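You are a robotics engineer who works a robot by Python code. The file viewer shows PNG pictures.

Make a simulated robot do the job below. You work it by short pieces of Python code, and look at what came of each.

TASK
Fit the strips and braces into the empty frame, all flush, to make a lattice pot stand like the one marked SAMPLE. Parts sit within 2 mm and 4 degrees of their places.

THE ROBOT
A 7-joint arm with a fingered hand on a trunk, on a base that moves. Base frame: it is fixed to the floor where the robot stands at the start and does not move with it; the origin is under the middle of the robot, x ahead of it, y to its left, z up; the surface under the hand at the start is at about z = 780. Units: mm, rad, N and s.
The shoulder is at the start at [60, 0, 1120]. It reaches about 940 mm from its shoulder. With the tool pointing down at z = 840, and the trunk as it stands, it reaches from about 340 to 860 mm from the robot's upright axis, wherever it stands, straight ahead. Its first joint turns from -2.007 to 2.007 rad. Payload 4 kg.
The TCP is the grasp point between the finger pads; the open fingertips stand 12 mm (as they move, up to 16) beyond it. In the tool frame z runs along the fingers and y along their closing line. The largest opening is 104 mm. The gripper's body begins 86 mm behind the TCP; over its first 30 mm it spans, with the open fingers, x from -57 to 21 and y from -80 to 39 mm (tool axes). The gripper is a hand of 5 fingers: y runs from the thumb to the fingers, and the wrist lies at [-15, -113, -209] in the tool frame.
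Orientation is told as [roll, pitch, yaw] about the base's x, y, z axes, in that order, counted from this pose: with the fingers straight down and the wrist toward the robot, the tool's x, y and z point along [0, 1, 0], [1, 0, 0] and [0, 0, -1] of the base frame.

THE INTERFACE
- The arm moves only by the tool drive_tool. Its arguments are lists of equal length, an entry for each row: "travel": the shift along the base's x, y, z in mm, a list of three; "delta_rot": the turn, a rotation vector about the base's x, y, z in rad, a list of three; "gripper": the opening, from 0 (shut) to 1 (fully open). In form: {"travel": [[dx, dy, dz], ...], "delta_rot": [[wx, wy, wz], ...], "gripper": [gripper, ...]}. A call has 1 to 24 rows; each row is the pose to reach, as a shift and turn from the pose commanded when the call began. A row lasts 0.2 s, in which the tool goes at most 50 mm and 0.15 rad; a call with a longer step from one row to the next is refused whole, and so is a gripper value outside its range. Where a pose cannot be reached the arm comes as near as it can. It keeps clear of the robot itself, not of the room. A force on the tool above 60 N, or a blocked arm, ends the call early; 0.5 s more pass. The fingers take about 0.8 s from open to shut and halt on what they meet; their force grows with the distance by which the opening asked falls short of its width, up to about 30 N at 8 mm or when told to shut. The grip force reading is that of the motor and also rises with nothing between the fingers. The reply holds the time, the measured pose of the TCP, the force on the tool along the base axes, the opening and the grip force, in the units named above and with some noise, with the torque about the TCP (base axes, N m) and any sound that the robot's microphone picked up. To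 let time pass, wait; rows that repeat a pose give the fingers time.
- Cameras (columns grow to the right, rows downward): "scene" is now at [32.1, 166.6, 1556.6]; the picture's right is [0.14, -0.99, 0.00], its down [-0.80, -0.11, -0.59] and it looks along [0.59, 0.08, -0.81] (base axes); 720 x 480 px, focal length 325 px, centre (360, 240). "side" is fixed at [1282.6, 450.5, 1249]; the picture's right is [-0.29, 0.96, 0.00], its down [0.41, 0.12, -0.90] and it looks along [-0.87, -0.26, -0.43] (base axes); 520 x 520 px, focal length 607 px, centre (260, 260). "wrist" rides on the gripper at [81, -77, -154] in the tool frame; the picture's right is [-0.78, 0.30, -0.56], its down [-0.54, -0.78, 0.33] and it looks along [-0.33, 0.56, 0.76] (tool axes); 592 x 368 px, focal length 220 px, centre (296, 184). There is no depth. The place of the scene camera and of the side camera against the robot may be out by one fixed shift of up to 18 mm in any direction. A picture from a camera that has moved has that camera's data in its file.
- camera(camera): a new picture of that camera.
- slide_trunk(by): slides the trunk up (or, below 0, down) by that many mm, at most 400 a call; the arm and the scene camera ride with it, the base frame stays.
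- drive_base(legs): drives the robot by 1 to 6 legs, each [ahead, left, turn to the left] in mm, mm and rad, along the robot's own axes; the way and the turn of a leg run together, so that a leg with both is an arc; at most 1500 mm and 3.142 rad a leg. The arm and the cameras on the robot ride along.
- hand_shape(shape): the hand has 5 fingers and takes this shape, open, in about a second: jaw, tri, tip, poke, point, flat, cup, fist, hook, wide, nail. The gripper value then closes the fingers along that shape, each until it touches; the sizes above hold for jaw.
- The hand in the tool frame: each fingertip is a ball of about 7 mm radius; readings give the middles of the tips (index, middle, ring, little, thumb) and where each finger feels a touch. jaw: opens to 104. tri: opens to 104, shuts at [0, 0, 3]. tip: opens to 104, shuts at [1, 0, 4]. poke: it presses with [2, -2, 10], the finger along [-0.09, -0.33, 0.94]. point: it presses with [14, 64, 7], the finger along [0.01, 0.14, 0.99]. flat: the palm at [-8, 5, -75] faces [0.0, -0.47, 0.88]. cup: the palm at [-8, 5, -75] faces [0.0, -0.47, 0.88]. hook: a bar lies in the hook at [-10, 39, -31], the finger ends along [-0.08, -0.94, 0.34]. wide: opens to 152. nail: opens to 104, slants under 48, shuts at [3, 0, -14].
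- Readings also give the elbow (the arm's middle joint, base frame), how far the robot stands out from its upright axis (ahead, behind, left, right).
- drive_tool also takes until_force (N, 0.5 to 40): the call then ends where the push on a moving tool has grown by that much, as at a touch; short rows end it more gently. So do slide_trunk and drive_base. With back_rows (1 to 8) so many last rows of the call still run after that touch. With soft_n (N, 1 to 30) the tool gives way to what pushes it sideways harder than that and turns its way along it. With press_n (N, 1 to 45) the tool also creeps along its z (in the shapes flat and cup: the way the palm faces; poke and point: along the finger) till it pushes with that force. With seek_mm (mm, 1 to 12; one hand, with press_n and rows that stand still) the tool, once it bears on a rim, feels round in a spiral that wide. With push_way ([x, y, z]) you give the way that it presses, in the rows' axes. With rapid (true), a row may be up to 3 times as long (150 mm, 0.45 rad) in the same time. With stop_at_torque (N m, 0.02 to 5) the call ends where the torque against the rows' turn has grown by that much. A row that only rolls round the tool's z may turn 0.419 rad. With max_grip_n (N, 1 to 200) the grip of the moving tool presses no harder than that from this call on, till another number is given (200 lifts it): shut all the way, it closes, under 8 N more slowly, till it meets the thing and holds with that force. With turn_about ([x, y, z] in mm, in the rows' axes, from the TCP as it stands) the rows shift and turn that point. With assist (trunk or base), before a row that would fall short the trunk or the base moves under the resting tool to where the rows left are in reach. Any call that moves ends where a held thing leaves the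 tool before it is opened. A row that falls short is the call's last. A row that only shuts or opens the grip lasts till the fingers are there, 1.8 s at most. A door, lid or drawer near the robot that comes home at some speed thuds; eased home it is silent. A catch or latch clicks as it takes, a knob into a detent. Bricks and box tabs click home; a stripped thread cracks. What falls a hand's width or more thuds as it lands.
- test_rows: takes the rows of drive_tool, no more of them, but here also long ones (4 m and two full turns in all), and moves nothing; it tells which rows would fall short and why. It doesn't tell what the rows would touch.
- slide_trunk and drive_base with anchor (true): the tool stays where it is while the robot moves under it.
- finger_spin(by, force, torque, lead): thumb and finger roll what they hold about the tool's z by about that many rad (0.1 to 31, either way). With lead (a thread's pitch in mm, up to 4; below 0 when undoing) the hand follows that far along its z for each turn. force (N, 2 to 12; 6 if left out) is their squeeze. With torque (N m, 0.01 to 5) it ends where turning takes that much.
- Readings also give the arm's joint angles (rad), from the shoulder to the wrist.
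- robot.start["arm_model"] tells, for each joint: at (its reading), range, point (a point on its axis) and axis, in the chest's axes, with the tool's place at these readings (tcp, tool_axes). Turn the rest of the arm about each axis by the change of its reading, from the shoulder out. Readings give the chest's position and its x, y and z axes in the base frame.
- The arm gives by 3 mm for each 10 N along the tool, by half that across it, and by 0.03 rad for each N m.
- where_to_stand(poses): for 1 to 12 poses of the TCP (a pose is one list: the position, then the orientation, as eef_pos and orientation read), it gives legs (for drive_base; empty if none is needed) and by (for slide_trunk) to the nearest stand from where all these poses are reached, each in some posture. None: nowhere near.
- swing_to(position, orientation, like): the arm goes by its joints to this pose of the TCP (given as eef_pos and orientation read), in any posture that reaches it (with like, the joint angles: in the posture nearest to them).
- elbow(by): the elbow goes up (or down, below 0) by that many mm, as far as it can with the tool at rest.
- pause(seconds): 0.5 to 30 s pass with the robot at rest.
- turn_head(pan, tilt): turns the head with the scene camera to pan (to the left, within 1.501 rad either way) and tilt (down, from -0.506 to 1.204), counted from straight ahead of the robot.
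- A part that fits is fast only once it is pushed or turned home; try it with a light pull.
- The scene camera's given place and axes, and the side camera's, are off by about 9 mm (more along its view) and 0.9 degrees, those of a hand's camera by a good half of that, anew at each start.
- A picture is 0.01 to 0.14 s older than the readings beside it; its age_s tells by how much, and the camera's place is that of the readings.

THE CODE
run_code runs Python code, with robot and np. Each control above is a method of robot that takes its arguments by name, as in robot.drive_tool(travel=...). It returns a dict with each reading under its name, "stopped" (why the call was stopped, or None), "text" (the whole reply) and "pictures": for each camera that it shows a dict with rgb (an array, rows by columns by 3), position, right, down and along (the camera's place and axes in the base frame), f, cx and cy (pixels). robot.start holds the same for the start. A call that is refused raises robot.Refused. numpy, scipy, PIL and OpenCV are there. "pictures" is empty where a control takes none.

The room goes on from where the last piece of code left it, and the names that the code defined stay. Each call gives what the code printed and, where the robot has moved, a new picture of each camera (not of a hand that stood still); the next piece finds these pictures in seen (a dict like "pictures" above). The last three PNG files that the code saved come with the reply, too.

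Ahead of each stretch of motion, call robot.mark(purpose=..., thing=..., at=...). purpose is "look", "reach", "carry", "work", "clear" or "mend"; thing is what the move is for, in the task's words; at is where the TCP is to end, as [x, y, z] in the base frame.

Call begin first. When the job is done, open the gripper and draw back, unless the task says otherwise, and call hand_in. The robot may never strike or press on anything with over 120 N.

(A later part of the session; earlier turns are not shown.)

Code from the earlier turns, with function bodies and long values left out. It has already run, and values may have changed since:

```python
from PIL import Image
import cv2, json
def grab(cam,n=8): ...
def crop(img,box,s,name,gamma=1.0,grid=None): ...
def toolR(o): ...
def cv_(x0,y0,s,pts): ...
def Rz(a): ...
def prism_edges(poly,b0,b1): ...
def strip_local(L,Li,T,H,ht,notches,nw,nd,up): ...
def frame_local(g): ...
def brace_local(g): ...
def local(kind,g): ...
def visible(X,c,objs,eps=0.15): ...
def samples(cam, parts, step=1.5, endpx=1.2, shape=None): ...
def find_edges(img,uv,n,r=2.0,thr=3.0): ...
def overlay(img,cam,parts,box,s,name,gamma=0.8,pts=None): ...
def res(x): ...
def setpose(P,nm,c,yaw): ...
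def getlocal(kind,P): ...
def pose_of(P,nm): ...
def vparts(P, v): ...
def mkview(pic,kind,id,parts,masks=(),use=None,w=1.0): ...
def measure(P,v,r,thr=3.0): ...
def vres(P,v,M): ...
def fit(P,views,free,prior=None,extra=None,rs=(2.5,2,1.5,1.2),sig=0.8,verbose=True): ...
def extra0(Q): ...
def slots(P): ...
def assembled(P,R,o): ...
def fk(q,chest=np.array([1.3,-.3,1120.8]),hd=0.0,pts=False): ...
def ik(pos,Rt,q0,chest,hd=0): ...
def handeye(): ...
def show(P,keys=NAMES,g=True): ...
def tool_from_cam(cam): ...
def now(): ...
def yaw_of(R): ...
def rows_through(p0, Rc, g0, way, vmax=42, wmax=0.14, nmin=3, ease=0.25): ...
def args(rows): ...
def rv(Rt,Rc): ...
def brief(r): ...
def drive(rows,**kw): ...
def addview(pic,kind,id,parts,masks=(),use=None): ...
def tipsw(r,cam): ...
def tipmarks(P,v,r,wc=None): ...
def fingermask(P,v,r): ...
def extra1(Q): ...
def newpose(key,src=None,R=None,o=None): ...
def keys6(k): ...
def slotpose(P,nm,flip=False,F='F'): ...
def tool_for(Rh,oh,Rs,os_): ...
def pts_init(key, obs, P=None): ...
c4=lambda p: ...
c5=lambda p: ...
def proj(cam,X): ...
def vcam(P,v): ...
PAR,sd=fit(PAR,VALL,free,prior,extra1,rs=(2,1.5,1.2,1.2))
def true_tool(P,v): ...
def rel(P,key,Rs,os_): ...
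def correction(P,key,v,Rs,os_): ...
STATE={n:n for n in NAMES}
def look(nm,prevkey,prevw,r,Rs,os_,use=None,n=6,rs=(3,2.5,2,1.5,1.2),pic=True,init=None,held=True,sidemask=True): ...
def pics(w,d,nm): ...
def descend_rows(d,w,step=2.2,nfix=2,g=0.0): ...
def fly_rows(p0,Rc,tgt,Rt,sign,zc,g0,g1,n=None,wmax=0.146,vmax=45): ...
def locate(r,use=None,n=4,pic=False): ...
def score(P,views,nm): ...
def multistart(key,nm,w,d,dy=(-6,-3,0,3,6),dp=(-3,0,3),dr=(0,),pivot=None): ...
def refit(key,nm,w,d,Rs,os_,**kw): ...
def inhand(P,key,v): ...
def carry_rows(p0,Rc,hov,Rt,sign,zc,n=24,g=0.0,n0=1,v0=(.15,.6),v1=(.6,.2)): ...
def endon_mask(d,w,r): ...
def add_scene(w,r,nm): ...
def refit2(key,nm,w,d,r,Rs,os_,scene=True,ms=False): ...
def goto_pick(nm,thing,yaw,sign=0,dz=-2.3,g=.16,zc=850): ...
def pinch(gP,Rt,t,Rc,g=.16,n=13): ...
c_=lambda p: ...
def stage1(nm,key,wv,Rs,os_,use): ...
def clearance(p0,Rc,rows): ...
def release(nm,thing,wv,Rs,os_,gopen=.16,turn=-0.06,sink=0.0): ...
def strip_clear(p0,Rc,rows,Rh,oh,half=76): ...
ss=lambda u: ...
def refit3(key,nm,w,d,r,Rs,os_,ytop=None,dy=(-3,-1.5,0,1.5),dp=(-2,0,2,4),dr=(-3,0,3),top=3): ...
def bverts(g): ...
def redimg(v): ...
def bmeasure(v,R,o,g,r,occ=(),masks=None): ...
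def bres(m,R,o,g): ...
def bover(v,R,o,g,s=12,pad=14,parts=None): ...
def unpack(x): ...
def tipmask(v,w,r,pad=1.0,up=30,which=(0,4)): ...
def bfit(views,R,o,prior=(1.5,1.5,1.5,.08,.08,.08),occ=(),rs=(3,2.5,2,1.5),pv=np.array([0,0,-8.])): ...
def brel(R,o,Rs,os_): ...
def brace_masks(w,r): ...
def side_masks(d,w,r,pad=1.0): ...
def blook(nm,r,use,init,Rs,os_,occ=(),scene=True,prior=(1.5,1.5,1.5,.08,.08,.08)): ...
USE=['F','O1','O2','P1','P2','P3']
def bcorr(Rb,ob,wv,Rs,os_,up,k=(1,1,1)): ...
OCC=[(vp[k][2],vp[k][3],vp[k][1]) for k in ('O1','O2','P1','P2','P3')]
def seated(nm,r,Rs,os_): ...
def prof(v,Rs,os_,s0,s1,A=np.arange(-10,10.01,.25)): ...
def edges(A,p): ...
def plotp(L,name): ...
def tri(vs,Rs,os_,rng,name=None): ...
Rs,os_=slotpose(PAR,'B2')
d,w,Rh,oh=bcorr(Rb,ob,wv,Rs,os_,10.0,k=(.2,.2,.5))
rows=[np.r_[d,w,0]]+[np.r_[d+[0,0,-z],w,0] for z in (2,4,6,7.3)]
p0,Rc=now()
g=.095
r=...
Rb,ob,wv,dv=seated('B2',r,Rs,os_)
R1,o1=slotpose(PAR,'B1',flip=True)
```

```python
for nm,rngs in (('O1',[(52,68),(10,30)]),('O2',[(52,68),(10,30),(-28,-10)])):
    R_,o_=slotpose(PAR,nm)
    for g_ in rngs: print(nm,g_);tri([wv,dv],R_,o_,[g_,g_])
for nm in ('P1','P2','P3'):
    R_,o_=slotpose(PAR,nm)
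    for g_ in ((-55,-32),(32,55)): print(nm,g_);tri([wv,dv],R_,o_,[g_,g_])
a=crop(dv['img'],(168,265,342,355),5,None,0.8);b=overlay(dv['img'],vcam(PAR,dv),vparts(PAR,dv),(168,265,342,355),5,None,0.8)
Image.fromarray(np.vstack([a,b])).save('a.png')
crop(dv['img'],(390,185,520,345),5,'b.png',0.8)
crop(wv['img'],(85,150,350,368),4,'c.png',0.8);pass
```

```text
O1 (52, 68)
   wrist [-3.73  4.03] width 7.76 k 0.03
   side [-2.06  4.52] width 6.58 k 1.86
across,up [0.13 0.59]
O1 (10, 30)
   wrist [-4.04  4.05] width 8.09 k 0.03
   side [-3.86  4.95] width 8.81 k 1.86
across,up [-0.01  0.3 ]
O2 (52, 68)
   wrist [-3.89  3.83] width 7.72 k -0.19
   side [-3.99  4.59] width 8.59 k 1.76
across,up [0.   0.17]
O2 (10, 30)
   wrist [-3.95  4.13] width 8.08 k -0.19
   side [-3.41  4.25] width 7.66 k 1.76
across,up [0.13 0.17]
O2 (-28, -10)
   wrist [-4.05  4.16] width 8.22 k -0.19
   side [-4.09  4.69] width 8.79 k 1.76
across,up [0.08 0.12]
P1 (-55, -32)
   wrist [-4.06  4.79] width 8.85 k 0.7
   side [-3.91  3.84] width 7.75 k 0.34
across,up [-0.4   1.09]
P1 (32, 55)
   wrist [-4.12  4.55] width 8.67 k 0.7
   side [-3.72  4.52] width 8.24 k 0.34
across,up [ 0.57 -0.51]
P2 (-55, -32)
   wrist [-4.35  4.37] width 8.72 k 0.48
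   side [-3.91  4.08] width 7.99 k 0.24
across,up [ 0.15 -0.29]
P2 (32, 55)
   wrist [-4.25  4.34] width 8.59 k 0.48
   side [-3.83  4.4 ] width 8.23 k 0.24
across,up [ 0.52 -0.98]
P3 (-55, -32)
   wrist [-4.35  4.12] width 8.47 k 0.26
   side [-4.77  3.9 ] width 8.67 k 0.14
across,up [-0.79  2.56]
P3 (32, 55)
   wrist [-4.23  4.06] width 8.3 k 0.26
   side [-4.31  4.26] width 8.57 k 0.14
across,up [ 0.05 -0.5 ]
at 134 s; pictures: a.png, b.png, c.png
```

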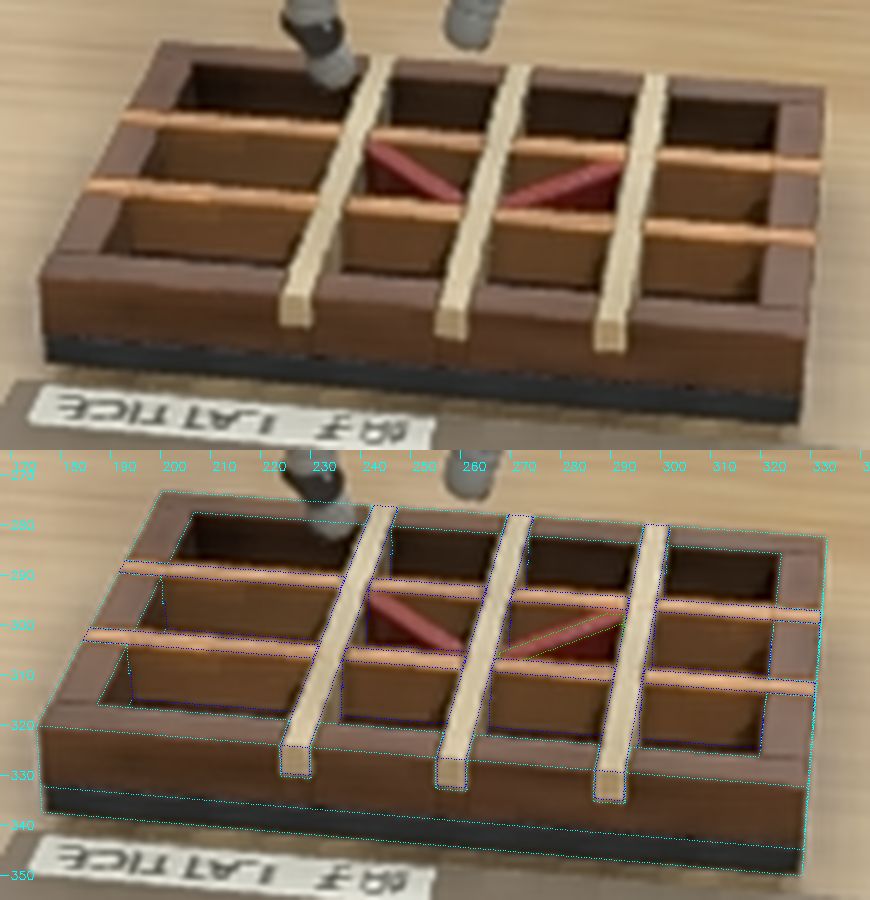

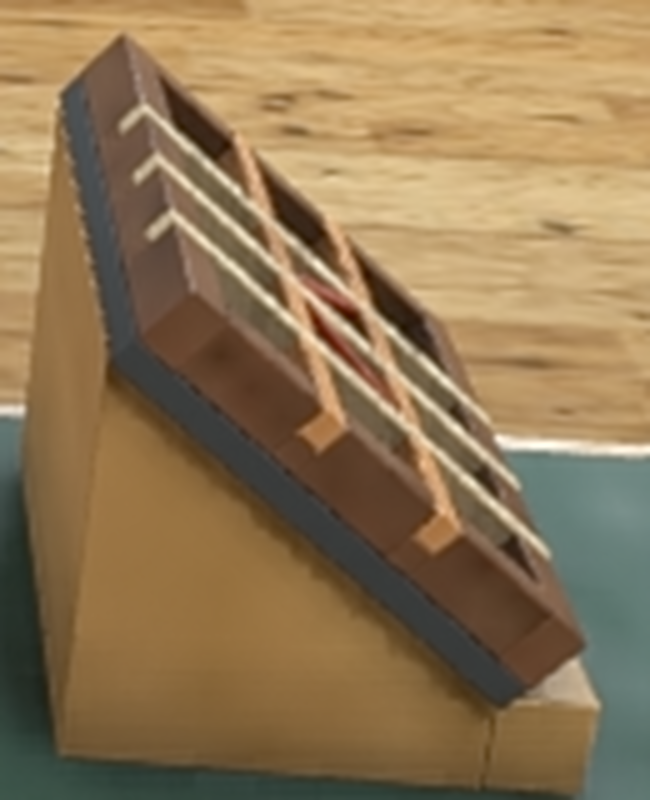

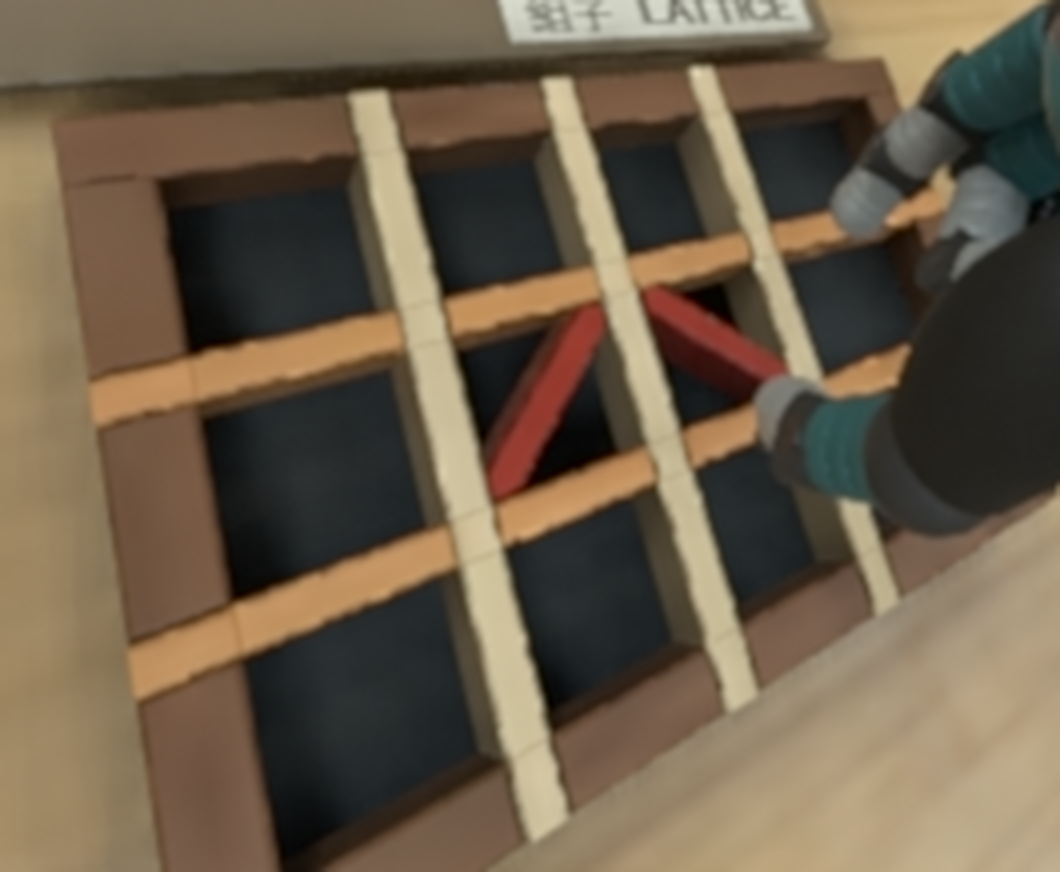

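```python
print({k:round(float(v),2) for k,v in PAR.items() if not (k[0]=='w' and k[1].isdigit())})
st=robot.start['pictures']
crop(np.asarray(st['scene']['rgb']).astype(float),(0,0,720,480),1,'a.png',0.9)
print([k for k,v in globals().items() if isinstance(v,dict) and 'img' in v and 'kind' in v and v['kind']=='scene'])
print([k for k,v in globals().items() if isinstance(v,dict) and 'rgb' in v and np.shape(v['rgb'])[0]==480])
```

```text
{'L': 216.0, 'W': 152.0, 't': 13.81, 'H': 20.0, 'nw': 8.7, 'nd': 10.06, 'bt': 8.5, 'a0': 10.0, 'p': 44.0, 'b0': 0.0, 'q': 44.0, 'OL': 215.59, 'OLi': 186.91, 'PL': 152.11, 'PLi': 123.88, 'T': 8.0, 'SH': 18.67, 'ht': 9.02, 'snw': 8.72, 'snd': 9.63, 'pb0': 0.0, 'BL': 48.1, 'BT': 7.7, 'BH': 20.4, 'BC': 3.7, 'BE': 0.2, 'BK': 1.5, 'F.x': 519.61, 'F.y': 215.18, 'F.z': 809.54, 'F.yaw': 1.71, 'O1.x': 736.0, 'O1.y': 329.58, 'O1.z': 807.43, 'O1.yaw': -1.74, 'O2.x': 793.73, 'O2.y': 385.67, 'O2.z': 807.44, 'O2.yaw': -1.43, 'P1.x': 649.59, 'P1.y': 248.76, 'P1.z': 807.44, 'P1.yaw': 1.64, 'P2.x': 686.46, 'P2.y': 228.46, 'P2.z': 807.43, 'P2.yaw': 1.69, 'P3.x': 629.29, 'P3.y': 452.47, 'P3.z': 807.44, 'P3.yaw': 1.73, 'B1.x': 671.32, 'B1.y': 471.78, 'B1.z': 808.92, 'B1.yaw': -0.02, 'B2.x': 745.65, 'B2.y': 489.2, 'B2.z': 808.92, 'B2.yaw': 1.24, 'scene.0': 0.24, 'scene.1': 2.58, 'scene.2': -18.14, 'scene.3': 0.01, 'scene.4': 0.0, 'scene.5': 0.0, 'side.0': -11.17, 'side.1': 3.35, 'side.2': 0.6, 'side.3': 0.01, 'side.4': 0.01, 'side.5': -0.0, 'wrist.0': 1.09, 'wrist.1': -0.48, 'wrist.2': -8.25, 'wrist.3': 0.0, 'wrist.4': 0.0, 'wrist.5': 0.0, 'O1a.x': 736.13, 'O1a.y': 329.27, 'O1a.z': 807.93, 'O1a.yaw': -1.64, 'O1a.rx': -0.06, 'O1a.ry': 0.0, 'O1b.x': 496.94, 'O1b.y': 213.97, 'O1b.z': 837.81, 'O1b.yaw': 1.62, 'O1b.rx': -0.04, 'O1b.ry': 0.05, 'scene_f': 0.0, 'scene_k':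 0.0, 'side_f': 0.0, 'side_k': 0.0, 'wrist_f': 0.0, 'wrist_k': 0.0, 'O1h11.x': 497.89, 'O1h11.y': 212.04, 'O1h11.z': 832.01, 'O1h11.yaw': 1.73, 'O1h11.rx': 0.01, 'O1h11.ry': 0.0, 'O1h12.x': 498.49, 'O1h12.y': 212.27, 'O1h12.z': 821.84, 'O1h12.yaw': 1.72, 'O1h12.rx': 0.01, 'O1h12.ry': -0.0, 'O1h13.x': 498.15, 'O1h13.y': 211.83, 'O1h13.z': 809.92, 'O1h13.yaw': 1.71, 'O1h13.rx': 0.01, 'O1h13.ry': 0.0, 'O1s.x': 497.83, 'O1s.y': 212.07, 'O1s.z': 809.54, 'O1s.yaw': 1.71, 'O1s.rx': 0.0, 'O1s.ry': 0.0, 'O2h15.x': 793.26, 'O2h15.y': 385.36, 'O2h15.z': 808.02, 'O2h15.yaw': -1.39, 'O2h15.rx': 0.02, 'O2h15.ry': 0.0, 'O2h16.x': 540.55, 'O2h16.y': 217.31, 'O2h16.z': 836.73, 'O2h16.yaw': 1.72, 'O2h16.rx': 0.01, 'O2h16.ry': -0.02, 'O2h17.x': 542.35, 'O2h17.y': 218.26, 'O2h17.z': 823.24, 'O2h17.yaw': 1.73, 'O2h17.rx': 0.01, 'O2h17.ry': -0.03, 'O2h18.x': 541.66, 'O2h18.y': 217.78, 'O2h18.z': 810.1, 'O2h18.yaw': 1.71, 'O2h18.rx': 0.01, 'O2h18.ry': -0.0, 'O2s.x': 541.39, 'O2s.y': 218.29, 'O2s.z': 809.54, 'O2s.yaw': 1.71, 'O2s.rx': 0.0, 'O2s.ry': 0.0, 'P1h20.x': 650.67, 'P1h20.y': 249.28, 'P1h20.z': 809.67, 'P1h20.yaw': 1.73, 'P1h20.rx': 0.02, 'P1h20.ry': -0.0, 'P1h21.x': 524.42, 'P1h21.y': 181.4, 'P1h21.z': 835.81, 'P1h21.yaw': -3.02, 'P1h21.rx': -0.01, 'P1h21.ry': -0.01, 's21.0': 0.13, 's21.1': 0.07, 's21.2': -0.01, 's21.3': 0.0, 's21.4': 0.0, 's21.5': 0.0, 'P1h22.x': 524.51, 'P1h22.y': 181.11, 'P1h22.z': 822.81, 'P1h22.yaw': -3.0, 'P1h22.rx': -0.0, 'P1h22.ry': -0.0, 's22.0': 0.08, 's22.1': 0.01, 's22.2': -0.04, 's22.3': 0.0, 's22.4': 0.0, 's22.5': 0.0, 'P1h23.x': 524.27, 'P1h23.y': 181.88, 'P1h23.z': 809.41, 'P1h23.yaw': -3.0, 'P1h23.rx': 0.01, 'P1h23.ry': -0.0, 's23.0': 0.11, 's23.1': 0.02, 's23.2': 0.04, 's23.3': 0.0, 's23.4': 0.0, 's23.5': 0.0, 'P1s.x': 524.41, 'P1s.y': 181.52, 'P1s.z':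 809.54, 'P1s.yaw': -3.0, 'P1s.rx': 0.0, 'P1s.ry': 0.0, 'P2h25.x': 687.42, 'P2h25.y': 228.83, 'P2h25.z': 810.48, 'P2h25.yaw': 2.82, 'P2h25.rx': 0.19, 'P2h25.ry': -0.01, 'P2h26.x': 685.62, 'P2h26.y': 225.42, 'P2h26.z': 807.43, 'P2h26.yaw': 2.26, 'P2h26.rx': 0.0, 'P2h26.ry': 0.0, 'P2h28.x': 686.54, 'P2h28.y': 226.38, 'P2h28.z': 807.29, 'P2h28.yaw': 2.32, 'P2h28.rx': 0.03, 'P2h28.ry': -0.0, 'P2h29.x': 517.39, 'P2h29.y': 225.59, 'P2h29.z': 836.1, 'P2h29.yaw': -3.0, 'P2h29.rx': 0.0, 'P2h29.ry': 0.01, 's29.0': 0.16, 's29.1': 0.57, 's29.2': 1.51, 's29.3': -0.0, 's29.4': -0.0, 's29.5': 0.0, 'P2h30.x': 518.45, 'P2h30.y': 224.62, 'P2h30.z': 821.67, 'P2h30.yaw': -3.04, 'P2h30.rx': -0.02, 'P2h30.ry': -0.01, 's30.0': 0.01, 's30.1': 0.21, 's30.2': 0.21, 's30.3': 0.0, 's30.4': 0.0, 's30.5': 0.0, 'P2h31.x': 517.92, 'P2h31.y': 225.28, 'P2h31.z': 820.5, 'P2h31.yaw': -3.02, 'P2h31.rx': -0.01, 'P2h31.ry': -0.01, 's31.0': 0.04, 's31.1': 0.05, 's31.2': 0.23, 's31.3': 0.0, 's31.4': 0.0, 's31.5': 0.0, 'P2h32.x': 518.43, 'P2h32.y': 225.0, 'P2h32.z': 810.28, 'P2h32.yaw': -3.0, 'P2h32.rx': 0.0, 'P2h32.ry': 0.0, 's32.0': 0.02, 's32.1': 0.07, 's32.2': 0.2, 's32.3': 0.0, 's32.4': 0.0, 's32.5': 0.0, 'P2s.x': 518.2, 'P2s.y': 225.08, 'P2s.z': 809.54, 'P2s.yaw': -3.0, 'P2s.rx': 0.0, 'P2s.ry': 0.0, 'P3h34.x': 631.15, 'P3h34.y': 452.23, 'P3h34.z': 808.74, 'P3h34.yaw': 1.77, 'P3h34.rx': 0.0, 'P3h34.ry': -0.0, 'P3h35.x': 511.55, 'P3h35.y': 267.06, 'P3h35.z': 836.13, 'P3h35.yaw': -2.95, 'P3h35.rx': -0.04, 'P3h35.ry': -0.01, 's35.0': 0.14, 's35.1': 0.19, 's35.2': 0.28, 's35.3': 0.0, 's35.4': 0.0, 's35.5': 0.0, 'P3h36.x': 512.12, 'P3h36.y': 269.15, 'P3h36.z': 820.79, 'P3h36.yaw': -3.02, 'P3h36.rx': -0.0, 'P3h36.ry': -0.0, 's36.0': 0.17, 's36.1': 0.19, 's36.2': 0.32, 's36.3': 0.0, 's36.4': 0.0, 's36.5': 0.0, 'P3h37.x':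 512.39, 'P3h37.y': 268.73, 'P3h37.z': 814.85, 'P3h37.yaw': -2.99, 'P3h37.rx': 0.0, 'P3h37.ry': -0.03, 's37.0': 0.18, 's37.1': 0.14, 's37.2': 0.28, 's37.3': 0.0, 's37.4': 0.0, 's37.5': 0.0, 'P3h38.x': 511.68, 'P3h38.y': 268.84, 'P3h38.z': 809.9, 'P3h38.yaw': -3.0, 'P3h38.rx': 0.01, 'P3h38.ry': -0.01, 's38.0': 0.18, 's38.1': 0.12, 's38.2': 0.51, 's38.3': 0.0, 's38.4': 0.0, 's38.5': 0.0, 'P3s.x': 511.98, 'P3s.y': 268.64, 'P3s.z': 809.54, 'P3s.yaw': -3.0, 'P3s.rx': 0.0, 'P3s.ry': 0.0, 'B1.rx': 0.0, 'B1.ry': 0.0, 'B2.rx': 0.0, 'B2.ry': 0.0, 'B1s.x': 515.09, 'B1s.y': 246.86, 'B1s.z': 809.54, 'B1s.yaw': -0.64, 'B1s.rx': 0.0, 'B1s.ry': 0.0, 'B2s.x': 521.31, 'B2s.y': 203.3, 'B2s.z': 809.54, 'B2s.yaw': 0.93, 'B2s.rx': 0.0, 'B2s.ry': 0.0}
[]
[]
at 134 s; pictures: a.png
```

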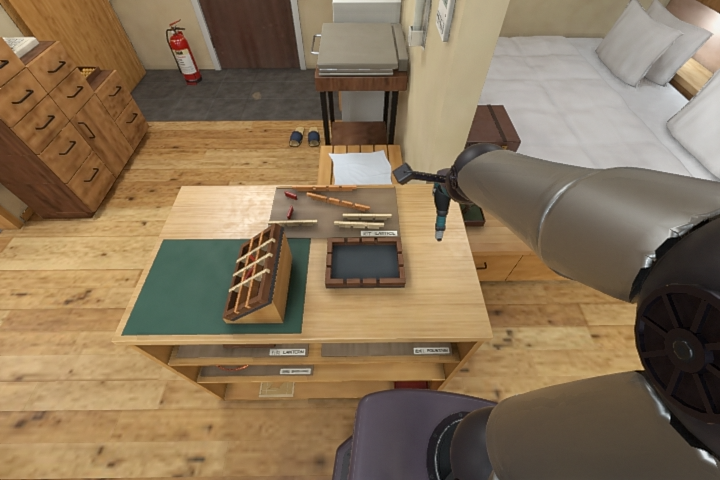

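```python
img=np.clip(dv['img'],0,255).astype(np.uint8)
S=4;dst=np.float32([[0,0],[216*S,0],[216*S,152*S],[0,152*S]])+20
# sample as seen from its front: top-left is its +x end
src=np.float32([[195,292],[125,35],[441,320],[585,645]])/5+[390,185]-.5
H=cv2.getPerspectiveTransform(np.float32(src),np.float32(dst));A=cv2.warpPerspective(img,H,(216*S+40,152*S+40),flags=cv2.INTER_CUBIC)
RF,oF=pose_of(PAR,'F')
cs=np.array([[108,-76,0],[-108,-76,0],[-108,76,0],[108,76,0]])@RF.T+oF;print(cs.round())
src=proj(vcam(PAR,dv),cs)-.5
H=cv2.getPerspectiveTransform(np.float32(src),np.float32(dst));B=cv2.warpPerspective(img,H,(216*S+40,152*S+40),flags=cv2.INTER_CUBIC)
Image.fromarray(np.vstack([A,B])).save('a.png')
```

```text
[[580. 333. 810.]
 [610. 119. 810.]
 [460.  98. 810.]
 [429. 311. 810.]]
at 134 s; pictures: a.png
```

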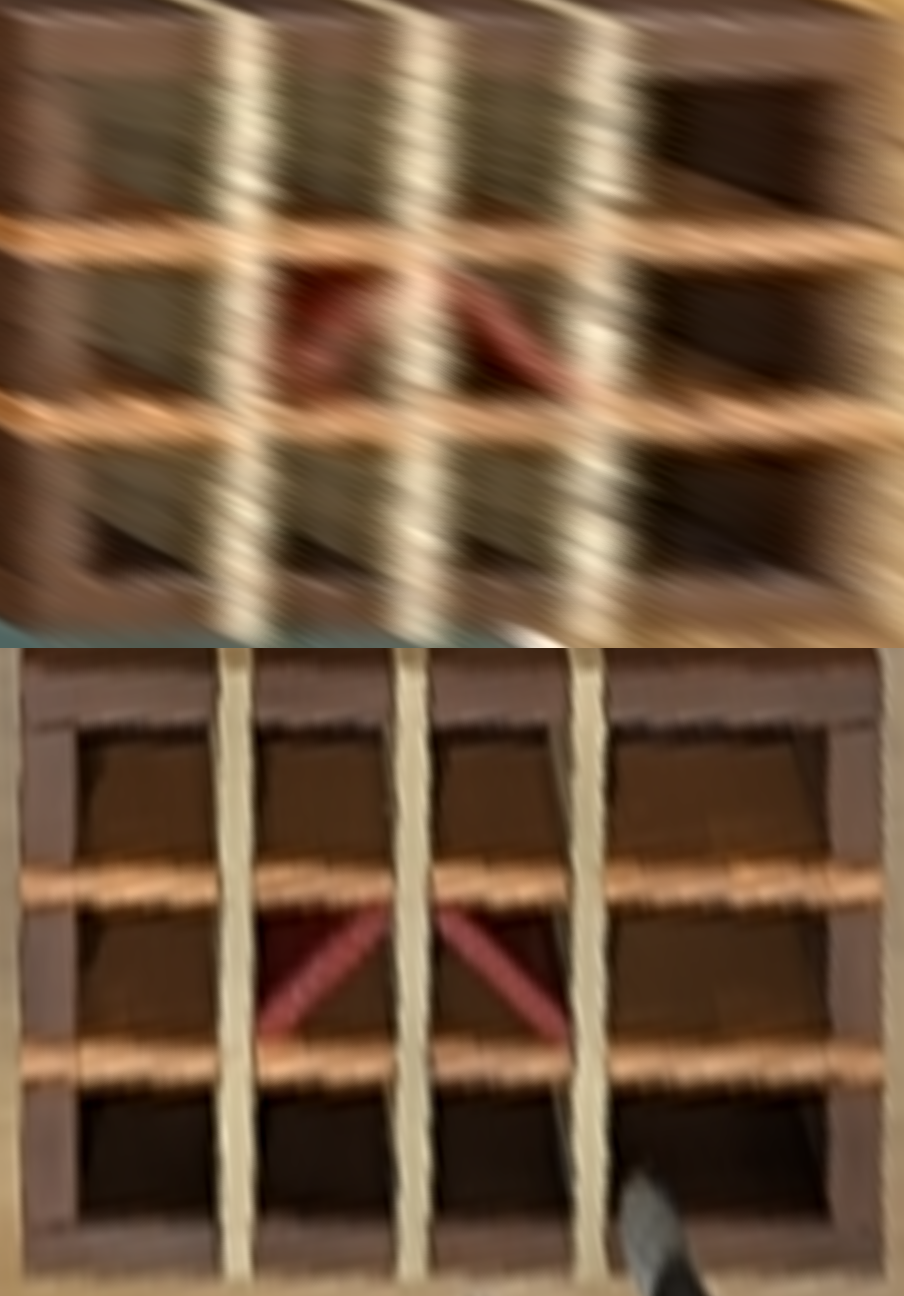

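```python
p0,Rc=now();D=np.array([-40,-70,110.])
rows=[np.r_[D*[u**1.5,u**1.5,u],0,0,0,g_] for u,g_ in ((.15,.5),(.4,.7),(.68,.9),(.9,1),(1,1))]
print(clearance(p0,Rc,np.array(rows)))
robot.mark(purpose="clear",thing="lattice pot stand",at=(p0+D).round(1).tolist())
r=drive(rows)
d=addview(grab('side',8),'side','dfin',{k:v for k,v in STATE.items()})
a=crop(d['img'],(168,265,342,355),5,None,0.8);b=overlay(d['img'],vcam(PAR,d),vparts(PAR,d),(168,265,342,355),5,None,0.8)
Image.fromarray(np.vstack([a,b])).save('a.png')
```

```text
[135. 162. 197. 227. 241.]
{'stopped': None, 'time_s': 136.2, 'eef_pos': [481.0, 126.3, 963.3], 'orientation': [0.011, -0.082, -0.6], 'wrist_force': [-0.5, -0.4, 0.4], 'ft_torque': [-0.01, 0.0, 0.03], 'gripper_width': 91.0, 'grip_force': 0.0}
['fingertips: [[0.5, 58.0, 1.2], [-9.0, -3.0, -47.4], [-25.3, -7.4, -56.7], [-36.9, -8.2, -62.3], [0.0, -58.8, 0.8]]', 'joint angles: [-0.689, 0.541, -0.859, 2.152, -0.138, -0.01, 0.78]', 'elbow: [171.2, 315.2, 1425.1]', "joints allow a turn about the tool's z of: [3.316, -0.698]"]
tool [480.792 127.765 962.774] [  0.483  -4.698 -34.361]
at 138 s; pictures: scene, wrist, side, a.png
```

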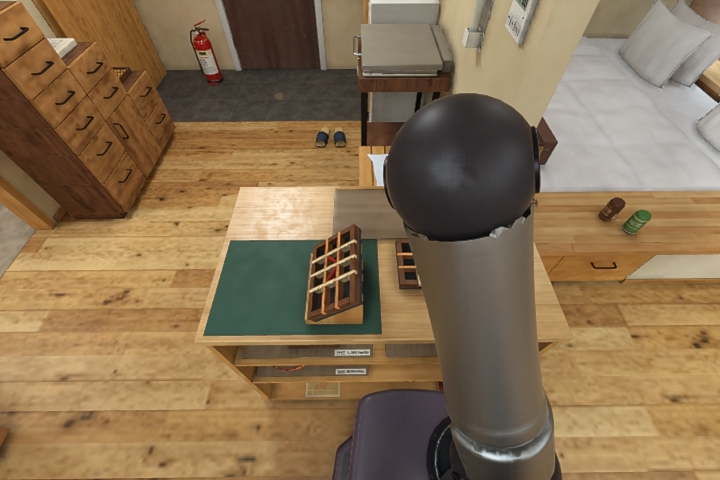

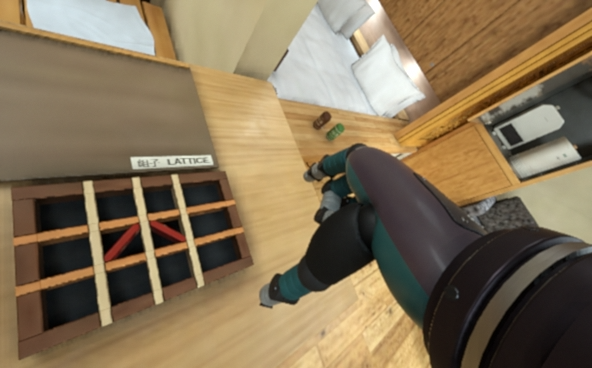

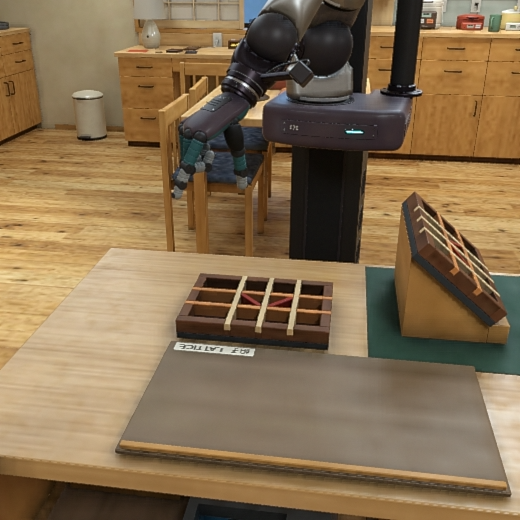

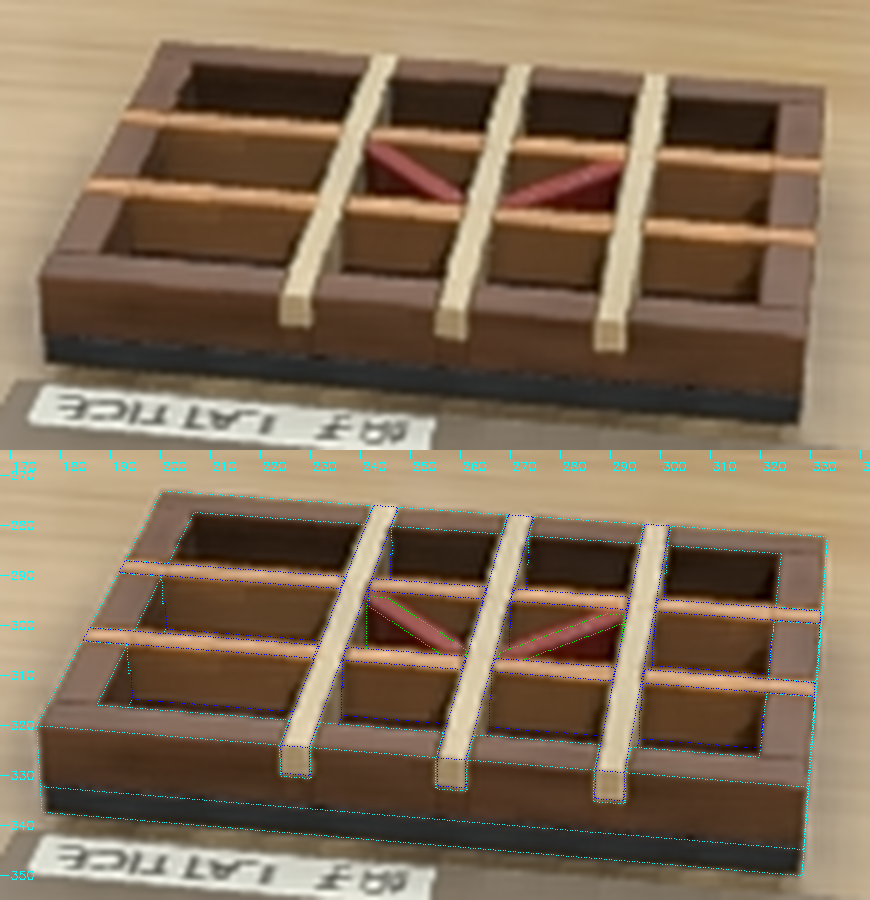

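Request:
hand_in()

```text
Handed in.
```

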